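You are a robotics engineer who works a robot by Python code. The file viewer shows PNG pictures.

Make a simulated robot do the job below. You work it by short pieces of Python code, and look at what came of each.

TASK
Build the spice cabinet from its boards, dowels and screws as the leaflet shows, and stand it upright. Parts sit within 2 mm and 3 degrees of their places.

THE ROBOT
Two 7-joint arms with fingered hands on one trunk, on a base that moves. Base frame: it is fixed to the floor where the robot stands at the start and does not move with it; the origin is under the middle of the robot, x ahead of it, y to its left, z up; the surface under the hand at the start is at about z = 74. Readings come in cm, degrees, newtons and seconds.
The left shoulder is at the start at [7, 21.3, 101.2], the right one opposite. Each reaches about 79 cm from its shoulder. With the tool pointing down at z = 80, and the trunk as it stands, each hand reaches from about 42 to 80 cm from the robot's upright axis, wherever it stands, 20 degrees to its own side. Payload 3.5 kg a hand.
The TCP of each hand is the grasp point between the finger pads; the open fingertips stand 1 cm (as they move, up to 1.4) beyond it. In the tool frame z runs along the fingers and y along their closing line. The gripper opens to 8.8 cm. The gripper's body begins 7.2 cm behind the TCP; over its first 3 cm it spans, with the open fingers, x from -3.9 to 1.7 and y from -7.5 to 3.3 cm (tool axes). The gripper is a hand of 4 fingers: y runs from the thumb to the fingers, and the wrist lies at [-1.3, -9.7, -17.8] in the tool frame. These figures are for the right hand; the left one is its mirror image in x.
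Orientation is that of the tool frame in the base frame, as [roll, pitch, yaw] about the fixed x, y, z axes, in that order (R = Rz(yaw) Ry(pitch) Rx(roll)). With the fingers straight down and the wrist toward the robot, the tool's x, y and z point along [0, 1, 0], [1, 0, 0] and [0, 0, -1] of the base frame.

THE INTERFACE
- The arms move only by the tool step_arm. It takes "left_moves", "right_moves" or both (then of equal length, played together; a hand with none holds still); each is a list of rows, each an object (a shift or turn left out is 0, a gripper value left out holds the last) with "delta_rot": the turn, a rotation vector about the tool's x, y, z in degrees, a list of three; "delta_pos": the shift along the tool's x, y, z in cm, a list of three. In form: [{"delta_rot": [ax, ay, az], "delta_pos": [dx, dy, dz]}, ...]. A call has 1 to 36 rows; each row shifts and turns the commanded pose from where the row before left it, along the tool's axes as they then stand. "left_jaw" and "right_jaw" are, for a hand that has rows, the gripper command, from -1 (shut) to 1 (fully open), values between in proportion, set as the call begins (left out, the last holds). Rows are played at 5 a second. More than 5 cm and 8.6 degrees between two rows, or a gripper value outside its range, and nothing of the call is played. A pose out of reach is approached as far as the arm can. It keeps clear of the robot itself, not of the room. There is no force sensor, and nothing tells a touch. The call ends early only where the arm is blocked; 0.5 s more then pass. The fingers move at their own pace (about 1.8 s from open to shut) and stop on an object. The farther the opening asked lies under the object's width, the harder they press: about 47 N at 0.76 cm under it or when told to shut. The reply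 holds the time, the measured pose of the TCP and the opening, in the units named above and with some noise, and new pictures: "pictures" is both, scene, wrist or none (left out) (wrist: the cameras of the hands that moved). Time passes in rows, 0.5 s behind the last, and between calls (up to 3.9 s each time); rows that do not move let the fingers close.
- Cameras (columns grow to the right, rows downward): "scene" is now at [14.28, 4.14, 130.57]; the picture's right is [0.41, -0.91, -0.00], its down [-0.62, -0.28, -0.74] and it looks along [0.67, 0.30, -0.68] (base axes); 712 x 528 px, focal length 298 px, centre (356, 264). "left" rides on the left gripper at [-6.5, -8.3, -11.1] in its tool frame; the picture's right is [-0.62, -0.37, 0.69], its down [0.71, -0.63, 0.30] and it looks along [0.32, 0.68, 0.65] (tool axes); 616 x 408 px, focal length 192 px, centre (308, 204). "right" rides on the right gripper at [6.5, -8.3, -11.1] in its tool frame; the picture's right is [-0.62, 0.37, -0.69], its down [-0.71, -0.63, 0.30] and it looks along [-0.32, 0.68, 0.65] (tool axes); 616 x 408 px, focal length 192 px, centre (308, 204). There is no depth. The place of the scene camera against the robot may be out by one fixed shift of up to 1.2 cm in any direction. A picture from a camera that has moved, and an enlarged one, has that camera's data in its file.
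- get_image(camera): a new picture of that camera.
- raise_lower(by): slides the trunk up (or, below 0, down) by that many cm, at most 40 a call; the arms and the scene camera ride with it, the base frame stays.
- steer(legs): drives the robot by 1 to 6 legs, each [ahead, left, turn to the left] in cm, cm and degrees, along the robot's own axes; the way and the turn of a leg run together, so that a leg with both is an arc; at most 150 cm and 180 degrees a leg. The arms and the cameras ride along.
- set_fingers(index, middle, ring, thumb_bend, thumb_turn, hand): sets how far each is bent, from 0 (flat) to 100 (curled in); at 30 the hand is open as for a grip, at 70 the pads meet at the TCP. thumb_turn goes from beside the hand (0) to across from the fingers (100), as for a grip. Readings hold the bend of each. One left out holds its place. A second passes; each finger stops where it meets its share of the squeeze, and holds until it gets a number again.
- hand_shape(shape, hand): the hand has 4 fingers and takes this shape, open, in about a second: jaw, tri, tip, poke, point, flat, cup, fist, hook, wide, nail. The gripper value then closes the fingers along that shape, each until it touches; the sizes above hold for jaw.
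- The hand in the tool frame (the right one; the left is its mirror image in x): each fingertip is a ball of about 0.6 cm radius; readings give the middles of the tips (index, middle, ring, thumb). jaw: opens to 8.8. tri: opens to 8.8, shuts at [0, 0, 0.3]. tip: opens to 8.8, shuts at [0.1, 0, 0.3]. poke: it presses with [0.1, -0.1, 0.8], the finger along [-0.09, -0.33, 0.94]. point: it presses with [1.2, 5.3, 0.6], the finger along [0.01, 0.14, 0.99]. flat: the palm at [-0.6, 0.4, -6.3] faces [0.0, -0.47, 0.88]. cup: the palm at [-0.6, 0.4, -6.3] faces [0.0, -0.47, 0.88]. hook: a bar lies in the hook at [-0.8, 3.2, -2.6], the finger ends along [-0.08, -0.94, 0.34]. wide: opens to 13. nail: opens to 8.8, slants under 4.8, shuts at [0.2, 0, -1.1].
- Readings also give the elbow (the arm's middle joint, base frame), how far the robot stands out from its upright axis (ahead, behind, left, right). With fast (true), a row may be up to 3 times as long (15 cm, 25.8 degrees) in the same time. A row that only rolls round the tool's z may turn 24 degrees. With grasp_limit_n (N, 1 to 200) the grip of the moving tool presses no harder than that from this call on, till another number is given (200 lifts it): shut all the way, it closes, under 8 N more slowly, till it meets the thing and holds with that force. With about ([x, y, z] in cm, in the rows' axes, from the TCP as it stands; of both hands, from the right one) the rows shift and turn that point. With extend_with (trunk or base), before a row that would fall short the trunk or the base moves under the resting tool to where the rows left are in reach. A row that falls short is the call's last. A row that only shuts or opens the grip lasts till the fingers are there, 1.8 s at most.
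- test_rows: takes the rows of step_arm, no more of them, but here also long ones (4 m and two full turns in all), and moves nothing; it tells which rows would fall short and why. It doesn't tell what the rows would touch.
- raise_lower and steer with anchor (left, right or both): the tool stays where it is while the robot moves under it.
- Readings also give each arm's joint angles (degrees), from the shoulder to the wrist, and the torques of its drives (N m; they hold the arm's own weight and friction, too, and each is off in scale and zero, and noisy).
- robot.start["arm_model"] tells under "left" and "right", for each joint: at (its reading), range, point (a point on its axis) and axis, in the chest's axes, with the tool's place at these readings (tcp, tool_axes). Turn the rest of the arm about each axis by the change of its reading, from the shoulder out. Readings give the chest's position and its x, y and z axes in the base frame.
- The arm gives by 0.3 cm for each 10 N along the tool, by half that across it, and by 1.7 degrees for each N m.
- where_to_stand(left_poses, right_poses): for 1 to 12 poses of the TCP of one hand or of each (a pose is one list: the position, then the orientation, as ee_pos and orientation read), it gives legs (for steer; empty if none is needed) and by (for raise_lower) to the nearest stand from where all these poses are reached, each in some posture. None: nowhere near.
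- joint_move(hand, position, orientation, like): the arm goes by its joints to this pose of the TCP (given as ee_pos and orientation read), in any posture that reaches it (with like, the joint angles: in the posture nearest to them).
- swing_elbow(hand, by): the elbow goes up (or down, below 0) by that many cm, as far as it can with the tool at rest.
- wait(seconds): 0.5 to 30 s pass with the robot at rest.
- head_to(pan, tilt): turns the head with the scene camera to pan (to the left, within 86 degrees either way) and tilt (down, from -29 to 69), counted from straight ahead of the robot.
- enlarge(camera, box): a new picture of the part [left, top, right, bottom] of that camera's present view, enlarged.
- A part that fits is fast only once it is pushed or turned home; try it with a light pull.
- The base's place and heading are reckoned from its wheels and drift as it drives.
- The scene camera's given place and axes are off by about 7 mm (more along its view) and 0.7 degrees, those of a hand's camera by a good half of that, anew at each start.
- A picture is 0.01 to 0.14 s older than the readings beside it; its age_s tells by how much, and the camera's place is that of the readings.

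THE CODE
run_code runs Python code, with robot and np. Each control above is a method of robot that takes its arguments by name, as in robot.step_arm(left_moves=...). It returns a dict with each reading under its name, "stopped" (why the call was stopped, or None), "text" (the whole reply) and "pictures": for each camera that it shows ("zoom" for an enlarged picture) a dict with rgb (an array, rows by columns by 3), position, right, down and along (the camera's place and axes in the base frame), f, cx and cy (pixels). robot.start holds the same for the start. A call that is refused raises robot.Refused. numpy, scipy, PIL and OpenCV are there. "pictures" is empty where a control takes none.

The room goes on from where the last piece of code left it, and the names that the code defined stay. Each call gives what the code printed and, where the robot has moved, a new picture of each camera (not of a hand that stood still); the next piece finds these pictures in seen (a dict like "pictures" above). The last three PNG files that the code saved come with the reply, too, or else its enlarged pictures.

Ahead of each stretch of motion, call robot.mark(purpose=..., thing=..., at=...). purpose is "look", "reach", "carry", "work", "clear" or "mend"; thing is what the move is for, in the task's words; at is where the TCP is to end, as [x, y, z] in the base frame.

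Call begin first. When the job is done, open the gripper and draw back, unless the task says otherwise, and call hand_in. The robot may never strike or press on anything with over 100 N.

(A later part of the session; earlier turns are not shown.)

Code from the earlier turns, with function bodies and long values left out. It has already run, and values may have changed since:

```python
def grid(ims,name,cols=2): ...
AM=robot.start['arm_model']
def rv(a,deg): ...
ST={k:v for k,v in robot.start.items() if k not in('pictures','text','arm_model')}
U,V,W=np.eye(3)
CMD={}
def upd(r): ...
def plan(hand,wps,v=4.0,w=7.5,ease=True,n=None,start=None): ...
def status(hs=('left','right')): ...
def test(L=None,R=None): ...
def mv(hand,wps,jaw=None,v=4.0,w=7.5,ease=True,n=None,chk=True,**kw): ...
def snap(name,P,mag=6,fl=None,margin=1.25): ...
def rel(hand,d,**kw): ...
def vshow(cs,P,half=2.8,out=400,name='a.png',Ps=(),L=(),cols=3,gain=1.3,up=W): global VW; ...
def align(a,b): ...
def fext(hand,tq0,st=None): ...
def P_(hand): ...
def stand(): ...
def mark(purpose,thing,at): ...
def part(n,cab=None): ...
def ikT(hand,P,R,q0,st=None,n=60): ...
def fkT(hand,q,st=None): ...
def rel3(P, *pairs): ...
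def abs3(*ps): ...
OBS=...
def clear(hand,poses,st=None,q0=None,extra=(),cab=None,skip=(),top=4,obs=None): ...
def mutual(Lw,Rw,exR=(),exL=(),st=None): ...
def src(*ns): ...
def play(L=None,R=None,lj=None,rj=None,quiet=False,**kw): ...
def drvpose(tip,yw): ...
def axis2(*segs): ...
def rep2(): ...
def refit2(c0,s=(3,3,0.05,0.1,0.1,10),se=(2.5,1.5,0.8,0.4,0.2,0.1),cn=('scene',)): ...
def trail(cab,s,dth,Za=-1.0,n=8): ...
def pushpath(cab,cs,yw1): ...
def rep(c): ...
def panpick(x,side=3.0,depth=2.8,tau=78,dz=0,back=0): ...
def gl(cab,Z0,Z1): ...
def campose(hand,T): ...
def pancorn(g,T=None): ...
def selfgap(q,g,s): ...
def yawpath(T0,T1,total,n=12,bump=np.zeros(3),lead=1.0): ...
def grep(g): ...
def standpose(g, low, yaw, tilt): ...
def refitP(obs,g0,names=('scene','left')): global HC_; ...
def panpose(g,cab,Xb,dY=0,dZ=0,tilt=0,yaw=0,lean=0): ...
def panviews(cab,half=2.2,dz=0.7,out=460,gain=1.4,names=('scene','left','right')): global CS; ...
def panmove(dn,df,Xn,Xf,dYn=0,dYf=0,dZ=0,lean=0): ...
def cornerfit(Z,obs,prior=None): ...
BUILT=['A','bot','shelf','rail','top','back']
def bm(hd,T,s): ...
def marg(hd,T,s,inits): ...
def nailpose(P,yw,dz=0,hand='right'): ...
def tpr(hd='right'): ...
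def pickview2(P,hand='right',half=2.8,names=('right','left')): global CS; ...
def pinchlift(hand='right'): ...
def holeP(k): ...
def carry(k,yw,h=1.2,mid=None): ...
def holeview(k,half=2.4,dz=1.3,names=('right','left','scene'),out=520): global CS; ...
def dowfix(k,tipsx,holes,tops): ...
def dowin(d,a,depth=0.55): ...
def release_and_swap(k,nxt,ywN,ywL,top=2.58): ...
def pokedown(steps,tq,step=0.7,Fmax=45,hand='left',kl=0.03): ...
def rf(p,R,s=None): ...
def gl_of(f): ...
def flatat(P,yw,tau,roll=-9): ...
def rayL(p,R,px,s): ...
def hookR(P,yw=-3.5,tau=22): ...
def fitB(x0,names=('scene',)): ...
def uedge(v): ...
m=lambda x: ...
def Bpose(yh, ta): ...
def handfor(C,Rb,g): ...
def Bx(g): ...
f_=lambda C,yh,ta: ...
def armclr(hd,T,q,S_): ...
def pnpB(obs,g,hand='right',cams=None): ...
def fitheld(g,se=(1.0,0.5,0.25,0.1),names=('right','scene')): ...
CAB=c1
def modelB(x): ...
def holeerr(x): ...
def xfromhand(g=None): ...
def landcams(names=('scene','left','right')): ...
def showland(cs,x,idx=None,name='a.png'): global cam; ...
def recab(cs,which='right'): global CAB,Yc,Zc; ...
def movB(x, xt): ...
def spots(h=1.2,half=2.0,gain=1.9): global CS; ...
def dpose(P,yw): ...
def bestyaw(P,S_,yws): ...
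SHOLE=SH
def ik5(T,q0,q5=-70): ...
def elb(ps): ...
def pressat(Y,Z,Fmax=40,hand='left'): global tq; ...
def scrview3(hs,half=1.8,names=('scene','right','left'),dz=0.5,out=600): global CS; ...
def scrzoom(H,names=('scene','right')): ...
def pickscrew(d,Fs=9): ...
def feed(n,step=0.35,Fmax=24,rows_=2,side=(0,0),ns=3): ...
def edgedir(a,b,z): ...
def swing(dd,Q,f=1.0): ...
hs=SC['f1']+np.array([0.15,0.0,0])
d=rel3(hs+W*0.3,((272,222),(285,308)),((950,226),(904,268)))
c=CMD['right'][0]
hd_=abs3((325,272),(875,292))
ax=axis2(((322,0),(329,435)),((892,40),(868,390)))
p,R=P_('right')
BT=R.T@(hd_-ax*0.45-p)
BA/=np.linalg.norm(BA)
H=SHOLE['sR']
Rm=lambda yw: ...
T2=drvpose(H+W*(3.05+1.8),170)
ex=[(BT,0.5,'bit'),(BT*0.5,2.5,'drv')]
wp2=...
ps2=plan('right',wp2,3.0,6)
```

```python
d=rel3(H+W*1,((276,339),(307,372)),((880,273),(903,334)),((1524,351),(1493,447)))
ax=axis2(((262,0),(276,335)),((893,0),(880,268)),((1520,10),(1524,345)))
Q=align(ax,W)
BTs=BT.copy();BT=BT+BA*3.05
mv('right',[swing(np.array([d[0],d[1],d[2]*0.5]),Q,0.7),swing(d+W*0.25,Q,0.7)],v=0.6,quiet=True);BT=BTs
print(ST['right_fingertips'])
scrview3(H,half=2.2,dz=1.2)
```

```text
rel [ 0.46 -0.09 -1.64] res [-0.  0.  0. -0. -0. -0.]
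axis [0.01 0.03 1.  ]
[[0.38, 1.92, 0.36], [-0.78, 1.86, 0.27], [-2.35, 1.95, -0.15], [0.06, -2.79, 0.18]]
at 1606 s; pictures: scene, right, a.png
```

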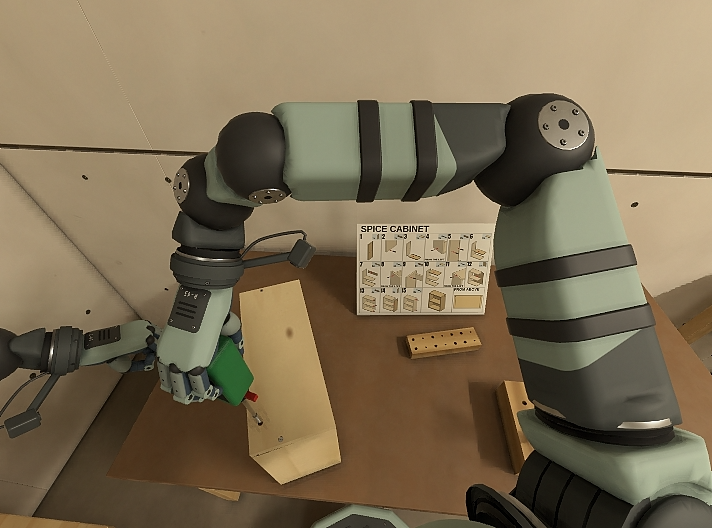

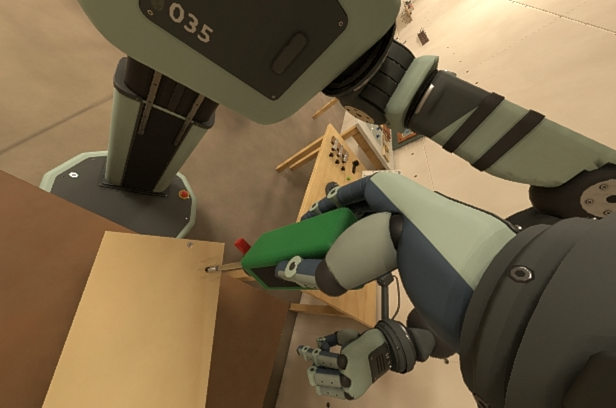

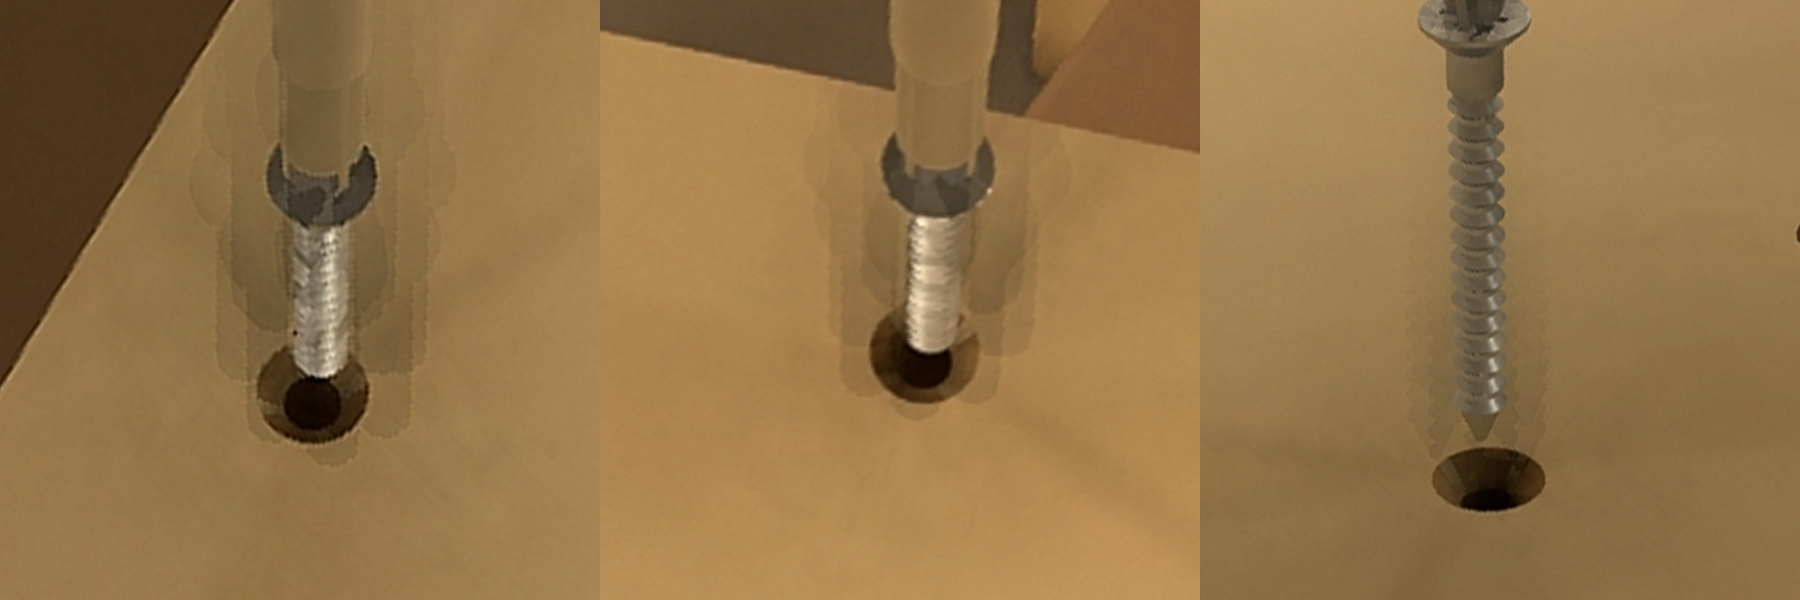

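```python
d=rel3(H+W*0.2,((321,373),(313,392)),((931,349),(924,354)),((1481,441),(1489,479)))
mark('work','screw',P_('right')[0]-W*3.7)
Z0=P_('right')[0][2]+d[2]
c=CMD['right'][0]
mv('right',[c+np.array([d[0],d[1],-0.3]),c+np.array([d[0],d[1],-1.4])],v=0.45,quiet=True);tqS=np.array(ST['right_joint torques'])
feed(8,Fmax=17)
scrview3(H,half=2.2,dz=1.0);print(ST['right_fingertips'])
```

```text
rel [-0.07  0.02 -0.31] res [-0.01  0.    0.01  0.01  0.   -0.  ]
0 in 1.70 F [ 0.16 -0.66  0.08] [57.39 39.93] 2.3 [-0.06, -2.84, 0.19] None
1 in 1.75 F [-0.41  0.51 -0.76] [57.47 40.02] 2.3 [0.04, -2.83, 0.23] None
2 in 1.90 F [ 0.42 -0.29  6.84] [57.49 39.93] 2.31 [0.13, -2.78, 0.13] None
3 in 1.96 F [-0.   -0.4  11.19] [57.49 39.94] 2.34 [0.13, -2.78, 0.13] None
4 in 2.20 F [-0.52 -0.68 16.73] [57.34 39.83] 2.35 [0.07, -2.81, 0.23] None
5 in 2.28 F [-0.18 -1.33 19.3 ] [57.47 39.84] 2.35 [-0.1, -2.89, 0.11] None
[[0.54, 1.81, 0.31], [-0.78, 1.86, 0.27], [-2.23, 2.0, -0.08], [-0.1, -2.89, 0.11]]
at 1613 s; pictures: scene, right, a.png
```

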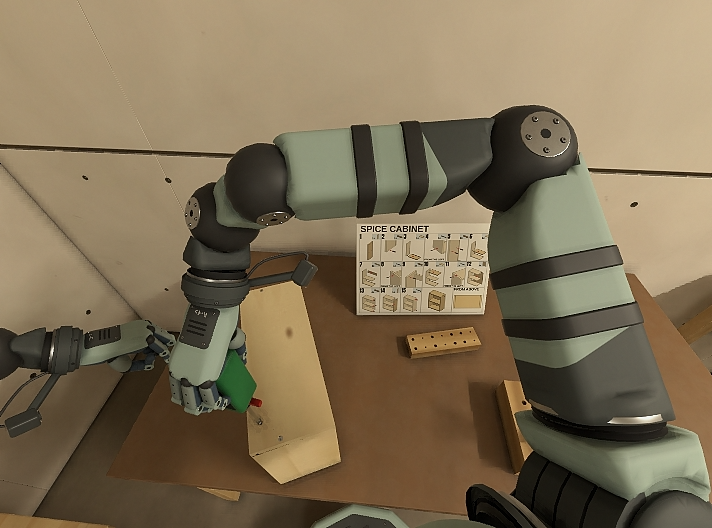

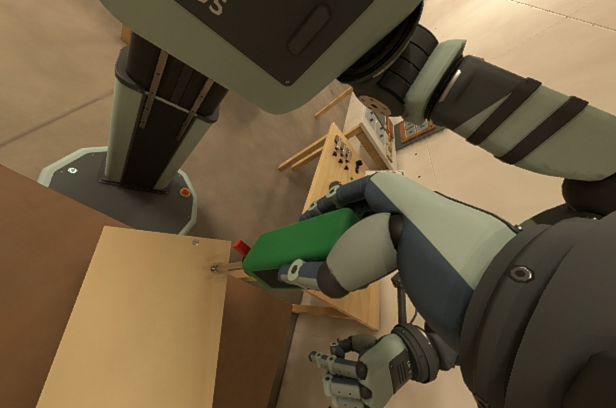

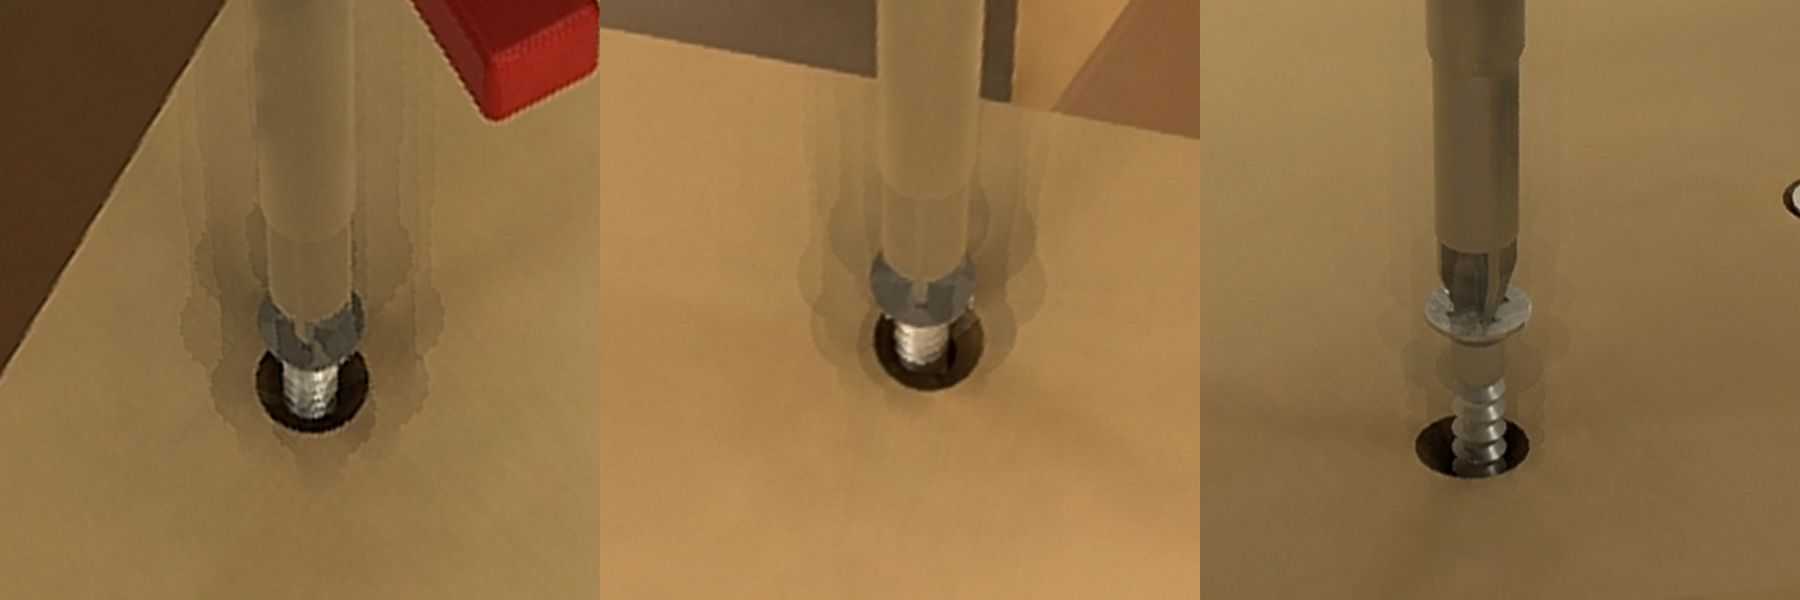

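```python
feed(7,Fmax=31)
scrview3(H,half=1.5,dz=0.5);print(ST['right_fingertips']);status(['right'])
```

```text
0 in 2.74 F [-0.3  -1.04 17.45] [57.29 39.88] 2.37 [0.13, -2.81, 0.19] None
1 in 2.84 F [-1.06 -0.72 21.65] [57.32 39.89] 2.37 [-0.08, -2.94, 0.27] None
2 in 3.05 F [-2.73 -0.35 22.78] [57.28 39.84] 2.28 [-0.72, -2.97, 0.13] None
3 in 3.41 F [-2.88 -0.87 23.6 ] [57.14 39.95] 2.29 [-1.11, -2.86, 0.09] None
4 in 3.79 F [-5.48 -1.09 24.99] [57.01 39.84] 2.35 [-1.68, -2.6, -0.14] None
5 in 4.02 F [-7.34 -1.36 26.64] [56.97 39.88] 2.41 [-2.09, -2.6, -0.16] None
6 in 4.32 F [-9.06 -2.45 27.78] [56.75 39.8 ] 2.41 [-2.58, -2.49, -0.4] None
[[0.67, 1.12, 0.07], [-0.86, 2.15, 0.38], [-1.99, 2.91, -0.02], [-2.58, -2.49, -0.4]]
right at [ 56.75  39.8  118.6 ] dev [-0.83  0.03  0.78] rot [0.8 1.7 1.1] open 2.41 q [123, 15, 77, 102, 38, -56, -118]
at 1622 s; pictures: scene, right, a.png
```

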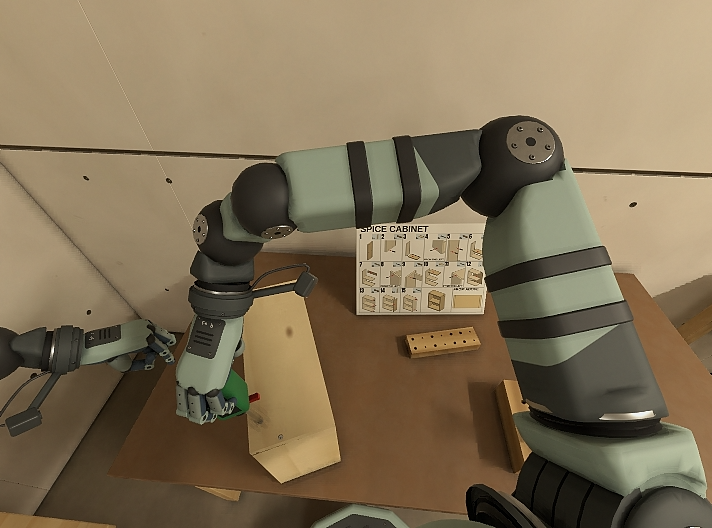

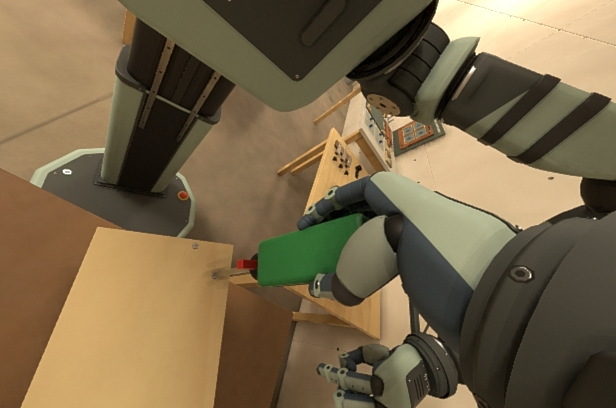

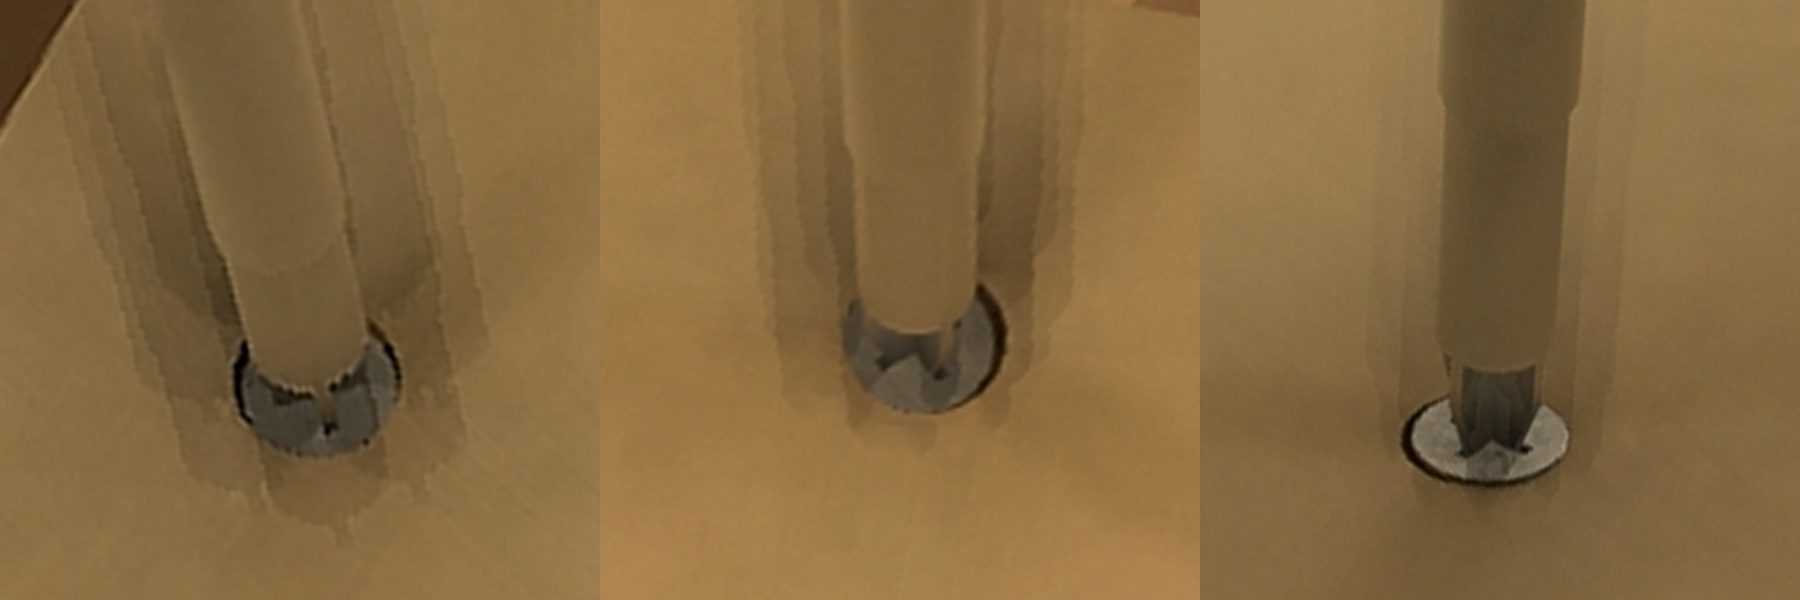

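```python
A=scrzoom(H,('scene','right','left'))
feed(2,step=0.3,Fmax=32)
B=scrzoom(H,('scene','right','left'))
upd(robot.wait(seconds=0.6));C_=scrzoom(H,('scene','right','left'));print(fext('right',tqS))
grid([np.clip(v['rgb']*1.5,0,255).astype(np.uint8) for v in A+B+C_],'a.png',cols=3)
print(ST['right_fingertips']);status(['right'])
```

```text
0 in 4.46 F [-10.21  -1.85  31.64] [56.91 39.88] 2.41 [-2.83, -2.37, -0.4] None
1 in 4.65 F [-10.22  -2.2   37.49] [56.84 39.89] 2.41 [-2.83, -2.28, -0.56] None
[-10.47  -1.46  36.07]
[[0.63, 1.03, -0.02], [-0.78, 2.22, 0.31], [-1.98, 3.11, -0.01], [-2.91, -2.29, -0.62]]
right at [ 56.87  39.92 118.26] dev [-0.71  0.15  1.04] rot [1.2 1.7 1.6] open 2.41 q [123, 15, 77, 102, 38, -56, -119]
at 1623 s; pictures: scene, a.png
```

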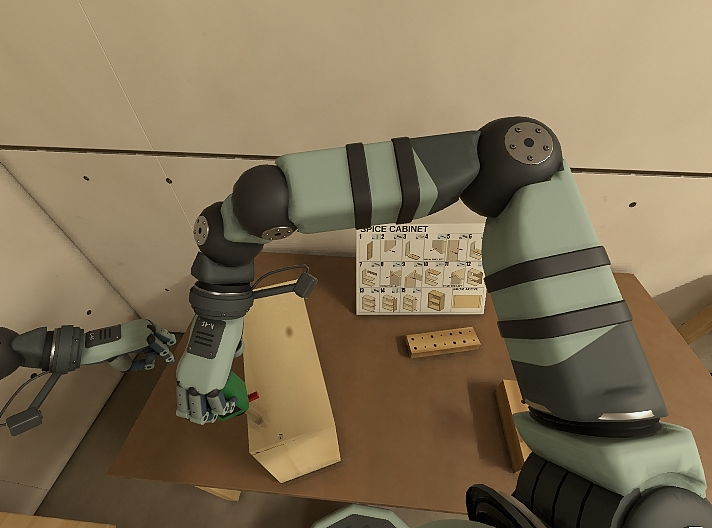

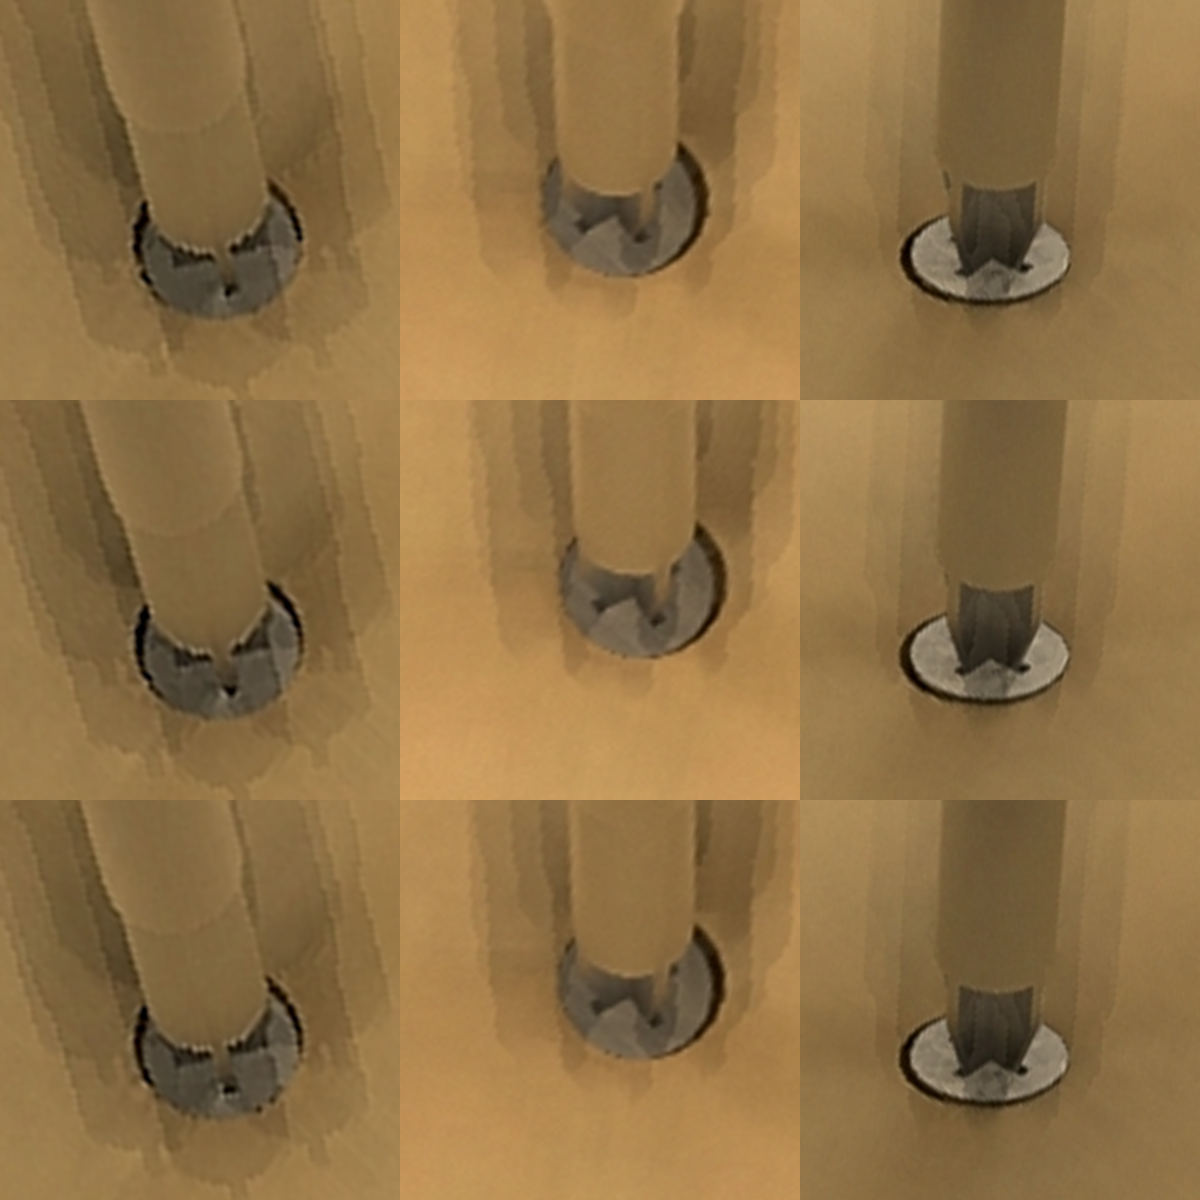

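```python
mark('clear','screw',P_('right')[0]+W*4)
rel('right',np.array([-0.7,0,1.6]),v=0.7,quiet=True);rel('right',W*3.2,v=1.2,quiet=True)
status(['right']);print(ST['right_fingertips'])
p,R=P_('right');Pm=H+W*7
CS=[snap(n,np.array([H+W*16,H-W*2,Pm+V*6,Pm-V*6,Pm+U*6,Pm-U*6])) for n in ('scene','right','left')]
A=scrzoom(H,('scene','right','left'))+scrzoom(SHOLE['sT'],('scene','right','left'))+scrzoom(SHOLE['sB'],('scene',));grid([np.clip(v['rgb']*1.4,0,255).astype(np.uint8) for v in A],'b.png',cols=3)
vshow(CS,Pm,half=9,out=650,cols=3,gain=1.5)
```

```text
right at [ 56.7   39.83 121.62] dev [-0.18  0.06 -0.4 ] rot [-0.1  0.3 -0.3] open 2.22 q [126, 15, 81, 101, 42, -59, -115]
[[0.6, 0.84, 0.12], [-0.88, 2.07, 0.39], [-2.04, 3.07, 0.01], [-2.82, -2.3, -0.54]]
at 1626 s; pictures: scene, right, b.png, a.png
```

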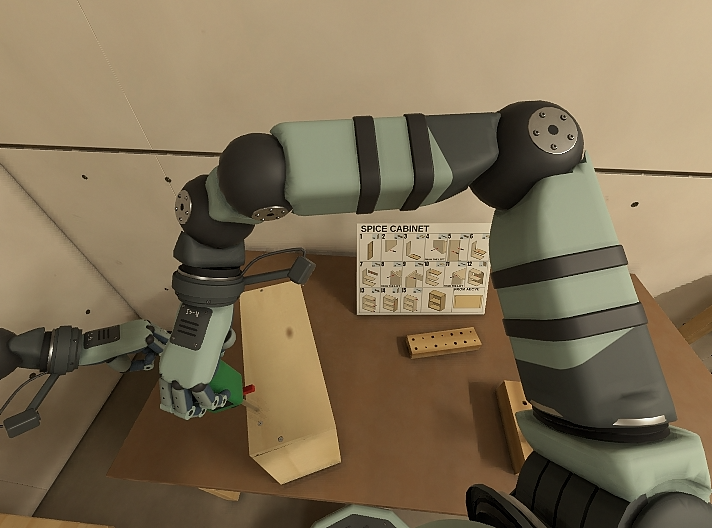

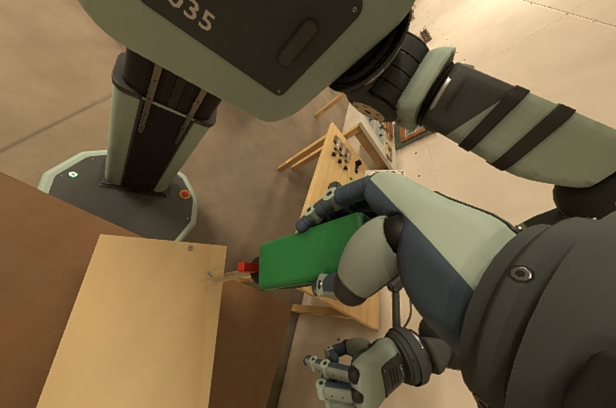

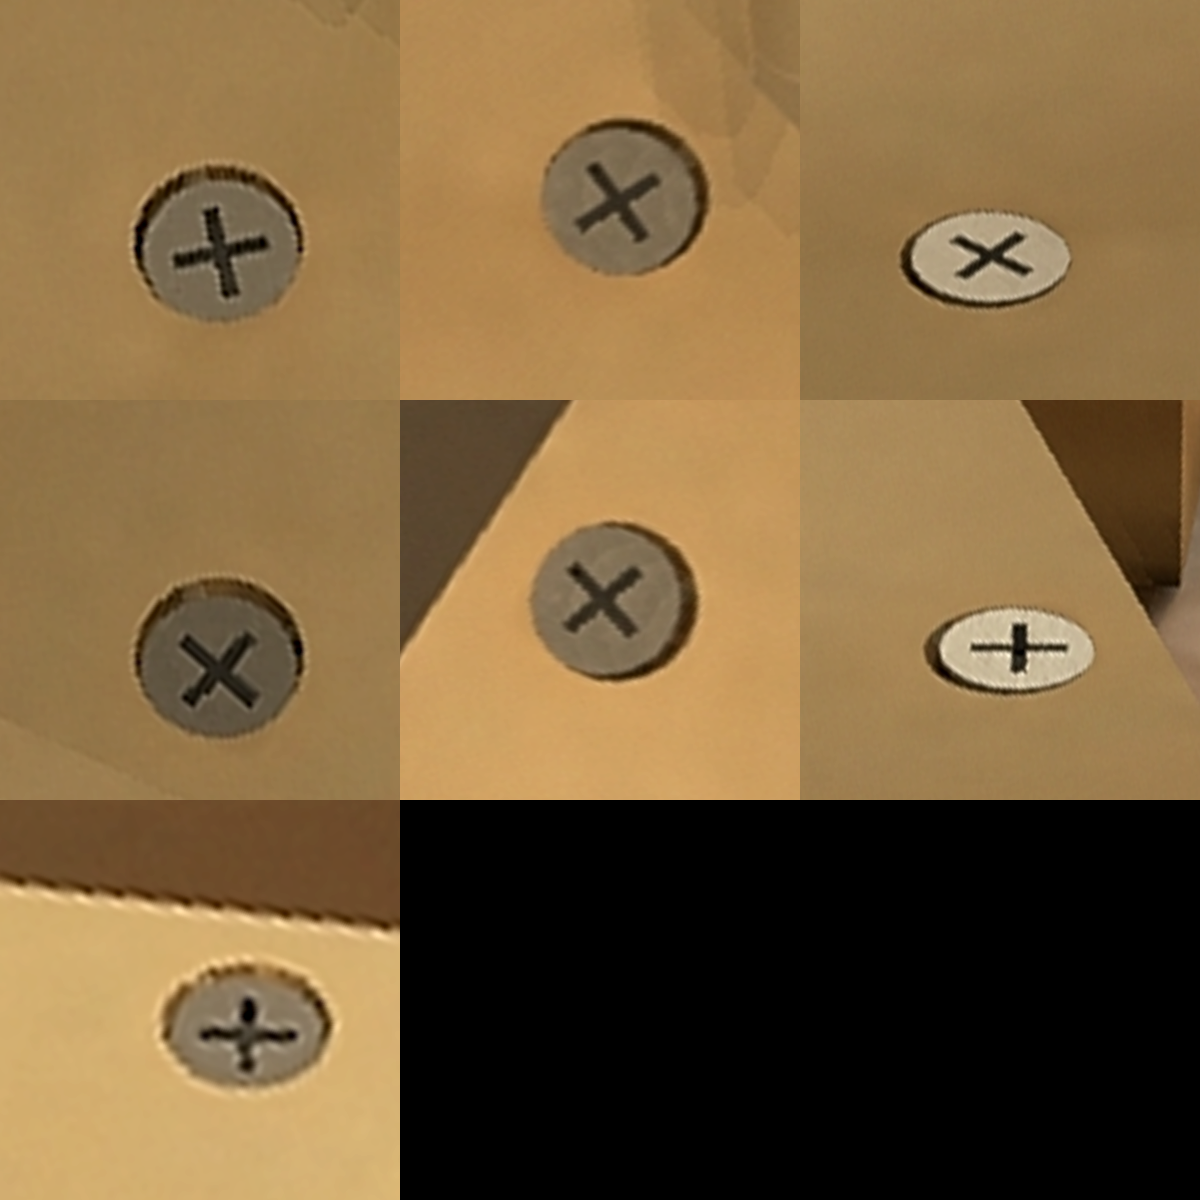

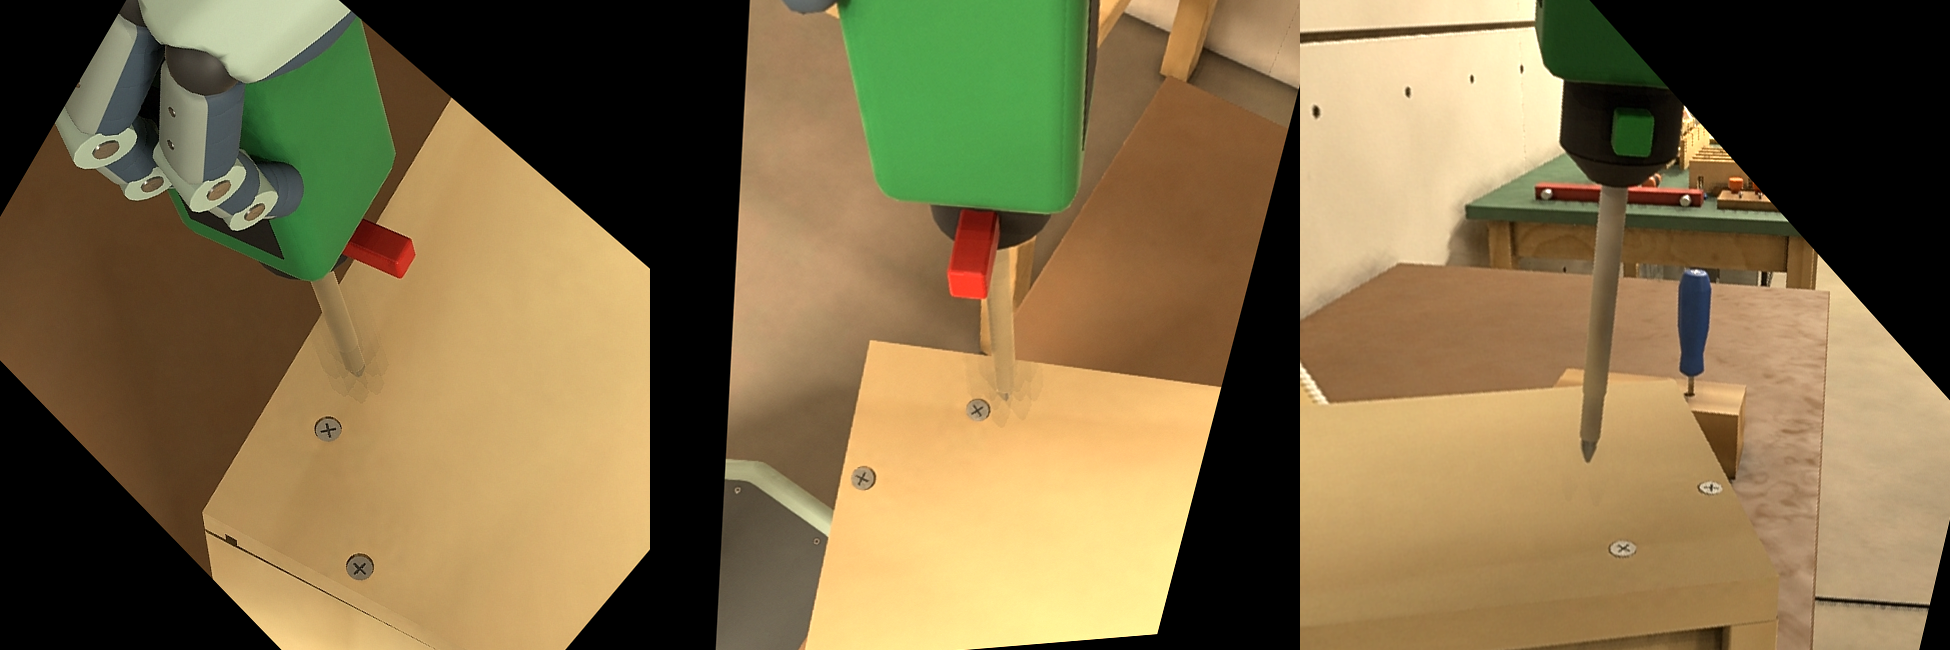

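```python
tip=abs3((361,376),(1006,401),(1588,461));ax=axis2(((322,278),(358,366)),((1000,255),(1005,390)),((1614,190),(1590,440)))
p,R=P_('right');BA=R.T@(-ax);BT=R.T@(tip-p);print(BA,BT,BT-BA*BT[2]/BA[2])
e=edgedir((1065,212),(895,202),tip[2]+9.7);print('hand yaw',np.degrees(np.arctan2(R[1,1],R[0,1])))
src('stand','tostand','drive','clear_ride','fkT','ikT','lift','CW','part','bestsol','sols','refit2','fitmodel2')
print(stand(),OBS.keys(),CAB,BUILT)
for n in BUILT: print(n,part(n,CAB))
```

```text
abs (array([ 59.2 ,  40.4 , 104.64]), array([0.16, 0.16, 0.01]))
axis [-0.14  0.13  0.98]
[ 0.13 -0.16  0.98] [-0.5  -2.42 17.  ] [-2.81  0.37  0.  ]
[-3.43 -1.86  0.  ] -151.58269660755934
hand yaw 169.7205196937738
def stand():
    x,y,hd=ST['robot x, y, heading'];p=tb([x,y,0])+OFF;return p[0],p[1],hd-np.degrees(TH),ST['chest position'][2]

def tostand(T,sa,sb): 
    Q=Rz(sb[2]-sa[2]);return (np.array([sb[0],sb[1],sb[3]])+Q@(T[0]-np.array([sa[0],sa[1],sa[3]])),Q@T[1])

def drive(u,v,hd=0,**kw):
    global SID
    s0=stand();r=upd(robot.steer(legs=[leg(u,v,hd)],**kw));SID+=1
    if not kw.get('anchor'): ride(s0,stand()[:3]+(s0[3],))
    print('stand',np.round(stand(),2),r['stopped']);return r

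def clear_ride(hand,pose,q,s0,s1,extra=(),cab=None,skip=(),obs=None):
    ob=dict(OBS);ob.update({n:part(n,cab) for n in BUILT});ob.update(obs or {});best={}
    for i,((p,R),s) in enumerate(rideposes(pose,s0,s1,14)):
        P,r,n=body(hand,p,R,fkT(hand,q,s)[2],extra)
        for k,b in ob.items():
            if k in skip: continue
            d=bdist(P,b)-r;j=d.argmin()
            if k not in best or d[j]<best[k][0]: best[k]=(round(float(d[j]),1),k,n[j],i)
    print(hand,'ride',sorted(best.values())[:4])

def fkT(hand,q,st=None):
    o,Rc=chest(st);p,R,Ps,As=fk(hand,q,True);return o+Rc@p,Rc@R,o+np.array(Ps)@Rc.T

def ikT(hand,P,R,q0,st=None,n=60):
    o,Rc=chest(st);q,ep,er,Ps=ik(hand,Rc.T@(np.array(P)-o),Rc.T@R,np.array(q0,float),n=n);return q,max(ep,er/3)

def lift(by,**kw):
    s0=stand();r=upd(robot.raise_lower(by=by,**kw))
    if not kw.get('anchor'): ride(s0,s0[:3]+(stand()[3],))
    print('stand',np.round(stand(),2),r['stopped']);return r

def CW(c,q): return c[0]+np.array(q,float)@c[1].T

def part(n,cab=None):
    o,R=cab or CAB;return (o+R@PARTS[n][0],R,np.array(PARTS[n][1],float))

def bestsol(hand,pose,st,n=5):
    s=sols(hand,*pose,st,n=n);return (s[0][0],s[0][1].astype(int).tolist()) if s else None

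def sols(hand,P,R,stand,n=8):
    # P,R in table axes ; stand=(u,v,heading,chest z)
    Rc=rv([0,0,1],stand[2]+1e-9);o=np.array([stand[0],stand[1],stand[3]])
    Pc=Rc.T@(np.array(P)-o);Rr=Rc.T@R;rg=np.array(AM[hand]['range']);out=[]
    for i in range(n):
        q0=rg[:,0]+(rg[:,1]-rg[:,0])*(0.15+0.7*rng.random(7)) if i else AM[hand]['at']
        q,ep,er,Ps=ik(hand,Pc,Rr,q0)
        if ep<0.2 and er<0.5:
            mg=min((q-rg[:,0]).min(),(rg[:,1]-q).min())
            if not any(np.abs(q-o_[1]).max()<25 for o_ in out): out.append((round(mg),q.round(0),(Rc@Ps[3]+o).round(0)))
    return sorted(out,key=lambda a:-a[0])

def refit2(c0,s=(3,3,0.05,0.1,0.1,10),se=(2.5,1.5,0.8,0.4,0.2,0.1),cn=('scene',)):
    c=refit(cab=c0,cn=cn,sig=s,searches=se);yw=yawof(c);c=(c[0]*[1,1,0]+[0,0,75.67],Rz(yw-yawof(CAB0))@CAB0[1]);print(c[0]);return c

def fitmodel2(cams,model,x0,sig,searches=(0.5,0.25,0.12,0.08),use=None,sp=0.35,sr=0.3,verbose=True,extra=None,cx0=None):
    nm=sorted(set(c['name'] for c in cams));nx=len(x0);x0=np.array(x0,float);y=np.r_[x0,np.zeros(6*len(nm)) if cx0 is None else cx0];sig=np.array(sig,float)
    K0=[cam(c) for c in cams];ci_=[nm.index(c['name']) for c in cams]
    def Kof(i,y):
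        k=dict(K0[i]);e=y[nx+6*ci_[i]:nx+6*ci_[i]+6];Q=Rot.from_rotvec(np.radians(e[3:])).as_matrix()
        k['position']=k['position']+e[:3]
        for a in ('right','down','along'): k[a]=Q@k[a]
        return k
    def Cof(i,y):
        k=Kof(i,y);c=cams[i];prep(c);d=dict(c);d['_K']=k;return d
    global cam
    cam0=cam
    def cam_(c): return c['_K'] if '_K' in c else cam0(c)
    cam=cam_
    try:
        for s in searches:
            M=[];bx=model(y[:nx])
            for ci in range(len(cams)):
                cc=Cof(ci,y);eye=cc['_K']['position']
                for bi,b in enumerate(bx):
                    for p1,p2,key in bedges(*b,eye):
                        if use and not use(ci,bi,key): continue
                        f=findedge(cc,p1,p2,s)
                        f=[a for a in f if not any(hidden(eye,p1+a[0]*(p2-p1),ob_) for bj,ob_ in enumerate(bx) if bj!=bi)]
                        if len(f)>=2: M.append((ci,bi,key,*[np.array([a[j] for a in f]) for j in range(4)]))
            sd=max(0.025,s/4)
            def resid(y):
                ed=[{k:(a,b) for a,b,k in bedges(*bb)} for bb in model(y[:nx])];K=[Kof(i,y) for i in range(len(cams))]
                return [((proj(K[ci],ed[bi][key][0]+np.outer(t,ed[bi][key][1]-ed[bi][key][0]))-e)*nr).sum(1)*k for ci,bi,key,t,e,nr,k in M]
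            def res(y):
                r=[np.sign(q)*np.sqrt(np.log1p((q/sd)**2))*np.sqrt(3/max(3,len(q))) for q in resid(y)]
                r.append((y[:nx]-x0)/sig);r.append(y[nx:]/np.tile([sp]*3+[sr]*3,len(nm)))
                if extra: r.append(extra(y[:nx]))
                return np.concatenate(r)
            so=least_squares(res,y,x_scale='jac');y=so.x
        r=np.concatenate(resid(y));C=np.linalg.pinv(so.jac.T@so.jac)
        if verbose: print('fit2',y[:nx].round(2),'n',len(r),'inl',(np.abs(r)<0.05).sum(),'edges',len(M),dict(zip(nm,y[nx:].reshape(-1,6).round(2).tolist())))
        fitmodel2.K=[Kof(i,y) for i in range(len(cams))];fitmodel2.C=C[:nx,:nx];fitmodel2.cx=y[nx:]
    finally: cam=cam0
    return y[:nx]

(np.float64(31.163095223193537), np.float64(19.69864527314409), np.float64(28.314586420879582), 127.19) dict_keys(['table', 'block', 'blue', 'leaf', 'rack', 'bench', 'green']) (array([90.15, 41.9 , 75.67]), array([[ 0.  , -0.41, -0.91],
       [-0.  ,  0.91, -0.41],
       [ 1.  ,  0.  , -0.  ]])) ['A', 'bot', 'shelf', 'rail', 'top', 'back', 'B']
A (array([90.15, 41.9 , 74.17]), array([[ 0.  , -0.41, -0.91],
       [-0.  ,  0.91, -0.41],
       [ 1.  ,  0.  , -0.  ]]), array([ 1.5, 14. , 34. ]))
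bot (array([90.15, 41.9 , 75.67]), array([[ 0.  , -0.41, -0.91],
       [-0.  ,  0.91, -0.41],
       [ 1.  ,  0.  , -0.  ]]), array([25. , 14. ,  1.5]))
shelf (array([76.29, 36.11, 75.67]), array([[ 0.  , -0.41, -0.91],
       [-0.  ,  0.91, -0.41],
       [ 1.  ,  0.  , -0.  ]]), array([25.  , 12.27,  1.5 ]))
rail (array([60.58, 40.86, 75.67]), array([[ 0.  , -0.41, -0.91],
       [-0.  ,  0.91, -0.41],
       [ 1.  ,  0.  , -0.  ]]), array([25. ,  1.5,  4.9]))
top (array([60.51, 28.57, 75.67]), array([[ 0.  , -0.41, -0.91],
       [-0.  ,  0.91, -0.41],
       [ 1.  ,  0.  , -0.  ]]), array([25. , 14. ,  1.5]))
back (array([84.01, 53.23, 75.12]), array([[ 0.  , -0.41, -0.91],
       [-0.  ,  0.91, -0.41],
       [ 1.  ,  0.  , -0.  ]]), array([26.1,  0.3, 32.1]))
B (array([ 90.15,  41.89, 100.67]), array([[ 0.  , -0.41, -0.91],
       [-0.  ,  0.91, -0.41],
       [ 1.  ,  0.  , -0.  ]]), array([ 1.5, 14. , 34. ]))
at 1626 s; pictures: none, as the robot has not moved
```

```python
import time
PIV=np.array([90.15,41.9,74.1]);RC0=CAB[1].copy();Xc,Yc,Zc=RC0.T
def cabat(a,s=0): 
    Q=rv(Yc,a+1e-9);return (PIV+Zc*s,Q@RC0)
def grip(a,s=0,g=(27.25,4.2,29.5),phi=0):
    o,R=cabat(a,s);Rt=R@np.array([[0,1,0],[0,0,1],[1,0,0.]])@rv([0,1,0],phi+1e-9);return (o+R@np.array(g),Rt)
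print(grip(0),grip(90))
rgR=np.array(AM['right']['range'])
def arcmarg(st,poses,inits):
    best=(-99,None)
    for q in inits:
        q=np.array(q,float);ms=[];Q=[]
        for i,T_ in enumerate(poses):
            q,e=ikT('right',*T_,q,st,n=40 if i==0 else 20)
            if e>0.25: ms=[-99+i];break
            ms.append(min((q-rgR[:,0]).min(),(rgR[:,1]-q).min()));Q.append(q.copy())
        if min(ms)>best[0]: best=(min(ms),Q)
    return best
INI=[[60,40,40,100,30,-20,0],[40,60,70,110,0,0,-60],[80,30,20,90,-30,-40,60]]
t0=time.time();res=[]
for phi in (0,):
  poses=[grip(a,phi=phi) for a in (90,75,60,45,30,15,0)]
  for u in (33,39):
    for v in (0,12,24,36):
      for hd in (20,40,60,80):
        for ch in (95,110):
            m,Q=arcmarg((u,v,hd,ch),poses,INI[:2]);res.append((round(m),u,v,hd,ch,phi,Q))
print(time.time()-t0)
res.sort(key=lambda r:-r[0])
for r in res[:14]: print(r[:6],[q.round().astype(int).tolist() for q in r[6][::3]] if r[0]>-50 else '')
```

```text
(array([ 61.52,  33.62, 101.35]), array([[-0.91,  0.  , -0.41],
       [-0.41, -0.  ,  0.91],
       [-0.  ,  1.  ,  0.  ]])) (array([113.28,  56.89, 103.6 ]), array([[ 0.  ,  0.91, -0.41],
       [-0.  ,  0.41,  0.91],
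       [ 1.  ,  0.  ,  0.  ]]))
11.008616924285889
(5, 33, 36, 60, 110, 0) [[70, 69, 90, 30, -31, -53, 20], [88, 125, 74, 119, -41, -33, -31], [81, 138, 20, 135, -70, -90, -93]]
(-94, 33, 24, 80, 95, 0) 
(-94, 33, 36, 60, 95, 0) 
(-94, 33, 36, 80, 95, 0) 
(-94, 39, 12, 60, 95, 0) 
(-94, 39, 12, 60, 110, 0) 
(-94, 39, 24, 40, 95, 0) 
(-94, 39, 24, 40, 110, 0) 
(-94, 39, 36, 40, 95, 0) 
(-94, 39, 36, 40, 110, 0) 
(-94, 39, 36, 80, 95, 0) 
(-95, 39, 12, 80, 95, 0) 
(-95, 39, 12, 80, 110, 0) 
(-95, 39, 24, 60, 95, 0)
at 1626 s; pictures: none, as the robot has not moved
```

```python
def shoulder(st): return fkT('right',np.zeros(7)+AM['right']['at'],st)[2][1]
print(shoulder((0,0,0,100)))
def grip(a,s=0,g=(27.25,4.2,29.5),phi=0,tl=0):
    o,R=cabat(a,s);Rt=R@np.array([[0,1,0],[0,0,1],[1,0,0.]])@rv([0,1,0],phi+1e-9)@rv([1,0,0],tl+1e-9);return (o+R@np.array(g),Rt)
wr=lambda T_:T_[0]+T_[1]@np.array([-1.3,-9.7,-17.8])
for phi,tl in ((0,0),(25,0),(25,-10),(25,10)): print(phi,tl,wr(grip(0,phi=phi,tl=tl)),wr(grip(90,phi=phi,tl=tl)))
t0=time.time();res=[]
for phi in (15,30):
  poses=[grip(a,phi=phi) for a in (90,75,60,45,30,15,0)]
  for u in (33,36,39):
    for v in (14,22,30,38):
      for hd in (45,60,75):
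        for ch in (104,114,124):
            st=(u,v,hd,ch);sh=shoulder(st)
            if np.linalg.norm(sh-wr(poses[0]))>57.5 or np.linalg.norm(sh-wr(poses[-1]))<24: continue
            m,Q=arcmarg(st,poses,[[70,69,90,30,-31,-53,20],[60,40,40,60,30,-20,0]]);res.append((round(m),u,v,hd,ch,phi,Q))
print(time.time()-t0,len(res))
res.sort(key=lambda r:-r[0])
for r in res[:14]: print(r[:6],[q.round().astype(int).tolist() for q in r[6][::3]] if r[0]>-50 else '')
```

```text
[  7.04 -21.36 100.02]
0 0 [70.01 17.92 91.64] [111.74  36.68 102.3 ]
25 0 [75.85 22.98 91.64] [110.83  38.71  94.9 ]
25 -10 [74.37 24.26 88.7 ] [107.41  39.12  95.72]
25 10 [76.92 22.06 94.88] [114.31  38.87  94.3 ]
11.066664695739746 37
(7, 36, 30, 60, 114, 15) [[54, 56, 109, 27, -42, -47, 25], [71, 101, 67, 114, -74, -29, -28], [80, 107, 15, 134, -54, -82, -124]]
(7, 39, 38, 60, 114, 15) [[47, 74, 95, 49, -61, -31, 35], [87, 121, 53, 122, -67, -43, -27], [62, 107, 11, 132, -64, -97, -130]]
(6, 36, 22, 75, 114, 15) [[42, 63, 122, 21, -45, -46, 28], [81, 113, 57, 114, -73, -26, -31], [87, 116, 8, 136, -55, -77, -127]]
(6, 39, 38, 45, 114, 15) [[63, 52, 91, 39, -46, -40, 27], [74, 94, 67, 118, -67, -34, -29], [56, 100, 40, 135, -43, -87, -131]]
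(5, 36, 38, 60, 114, 15) [[44, 64, 113, 29, -54, -49, 35], [90, 117, 53, 114, -69, -42, -20], [87, 133, 14, 128, -62, -101, -95]]
(4, 39, 14, 75, 114, 15) [[53, 59, 105, 25, -44, -33, 27], [69, 99, 69, 116, -72, -14, -40], [49, 80, 40, 138, -78, -56, -134]]
(4, 39, 30, 75, 114, 15) [[151, 112, 21, 63, -22, -41, 3], [91, 135, 52, 124, -60, -40, -32], [72, 113, -1, 135, -60, -92, -141]]
(3, 39, 22, 60, 114, 15) [[62, 51, 93, 31, -44, -33, 25], [74, 91, 69, 118, -66, -19, -40], [52, 83, 42, 139, -60, -62, -136]]
(2, 39, 30, 60, 114, 15) [[57, 66, 90, 46, -52, -29, 29], [75, 104, 62, 122, -70, -29, -35], [69, 102, 19, 138, -46, -80, -141]]
(2, 39, 30, 75, 114, 30) [[168, 121, 15, 59, -24, -45, 5], [111, 132, 42, 117, -62, -48, -20], [57, 103, 18, 134, -61, -93, -135]]
(1, 36, 30, 75, 114, 15) [[169, 112, 15, 50, -10, -49, -5], [97, 134, 54, 117, -57, -42, -27], [82, 131, 6, 131, -65, -94, -112]]
(1, 39, 22, 75, 114, 15) [[45, 74, 94, 40, -59, -21, 37], [82, 115, 55, 122, -69, -26, -38], [86, 111, 3, 140, -49, -75, -142]]
(1, 33, 30, 75, 104, 30) [[41, 68, 133, 18, -52, -50, 47], [98, 124, 66, 107, -65, -37, -2], [90, 146, 37, 139, -77, -91, -53]]
(1, 33, 38, 60, 104, 30) [[55, 61, 120, 25, -47, -52, 42], [93, 109, 66, 104, -74, -37, 4], [110, 146, 38, 137, -76, -94, -30]]
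at 1626 s; pictures: none, as the robot has not moved
```

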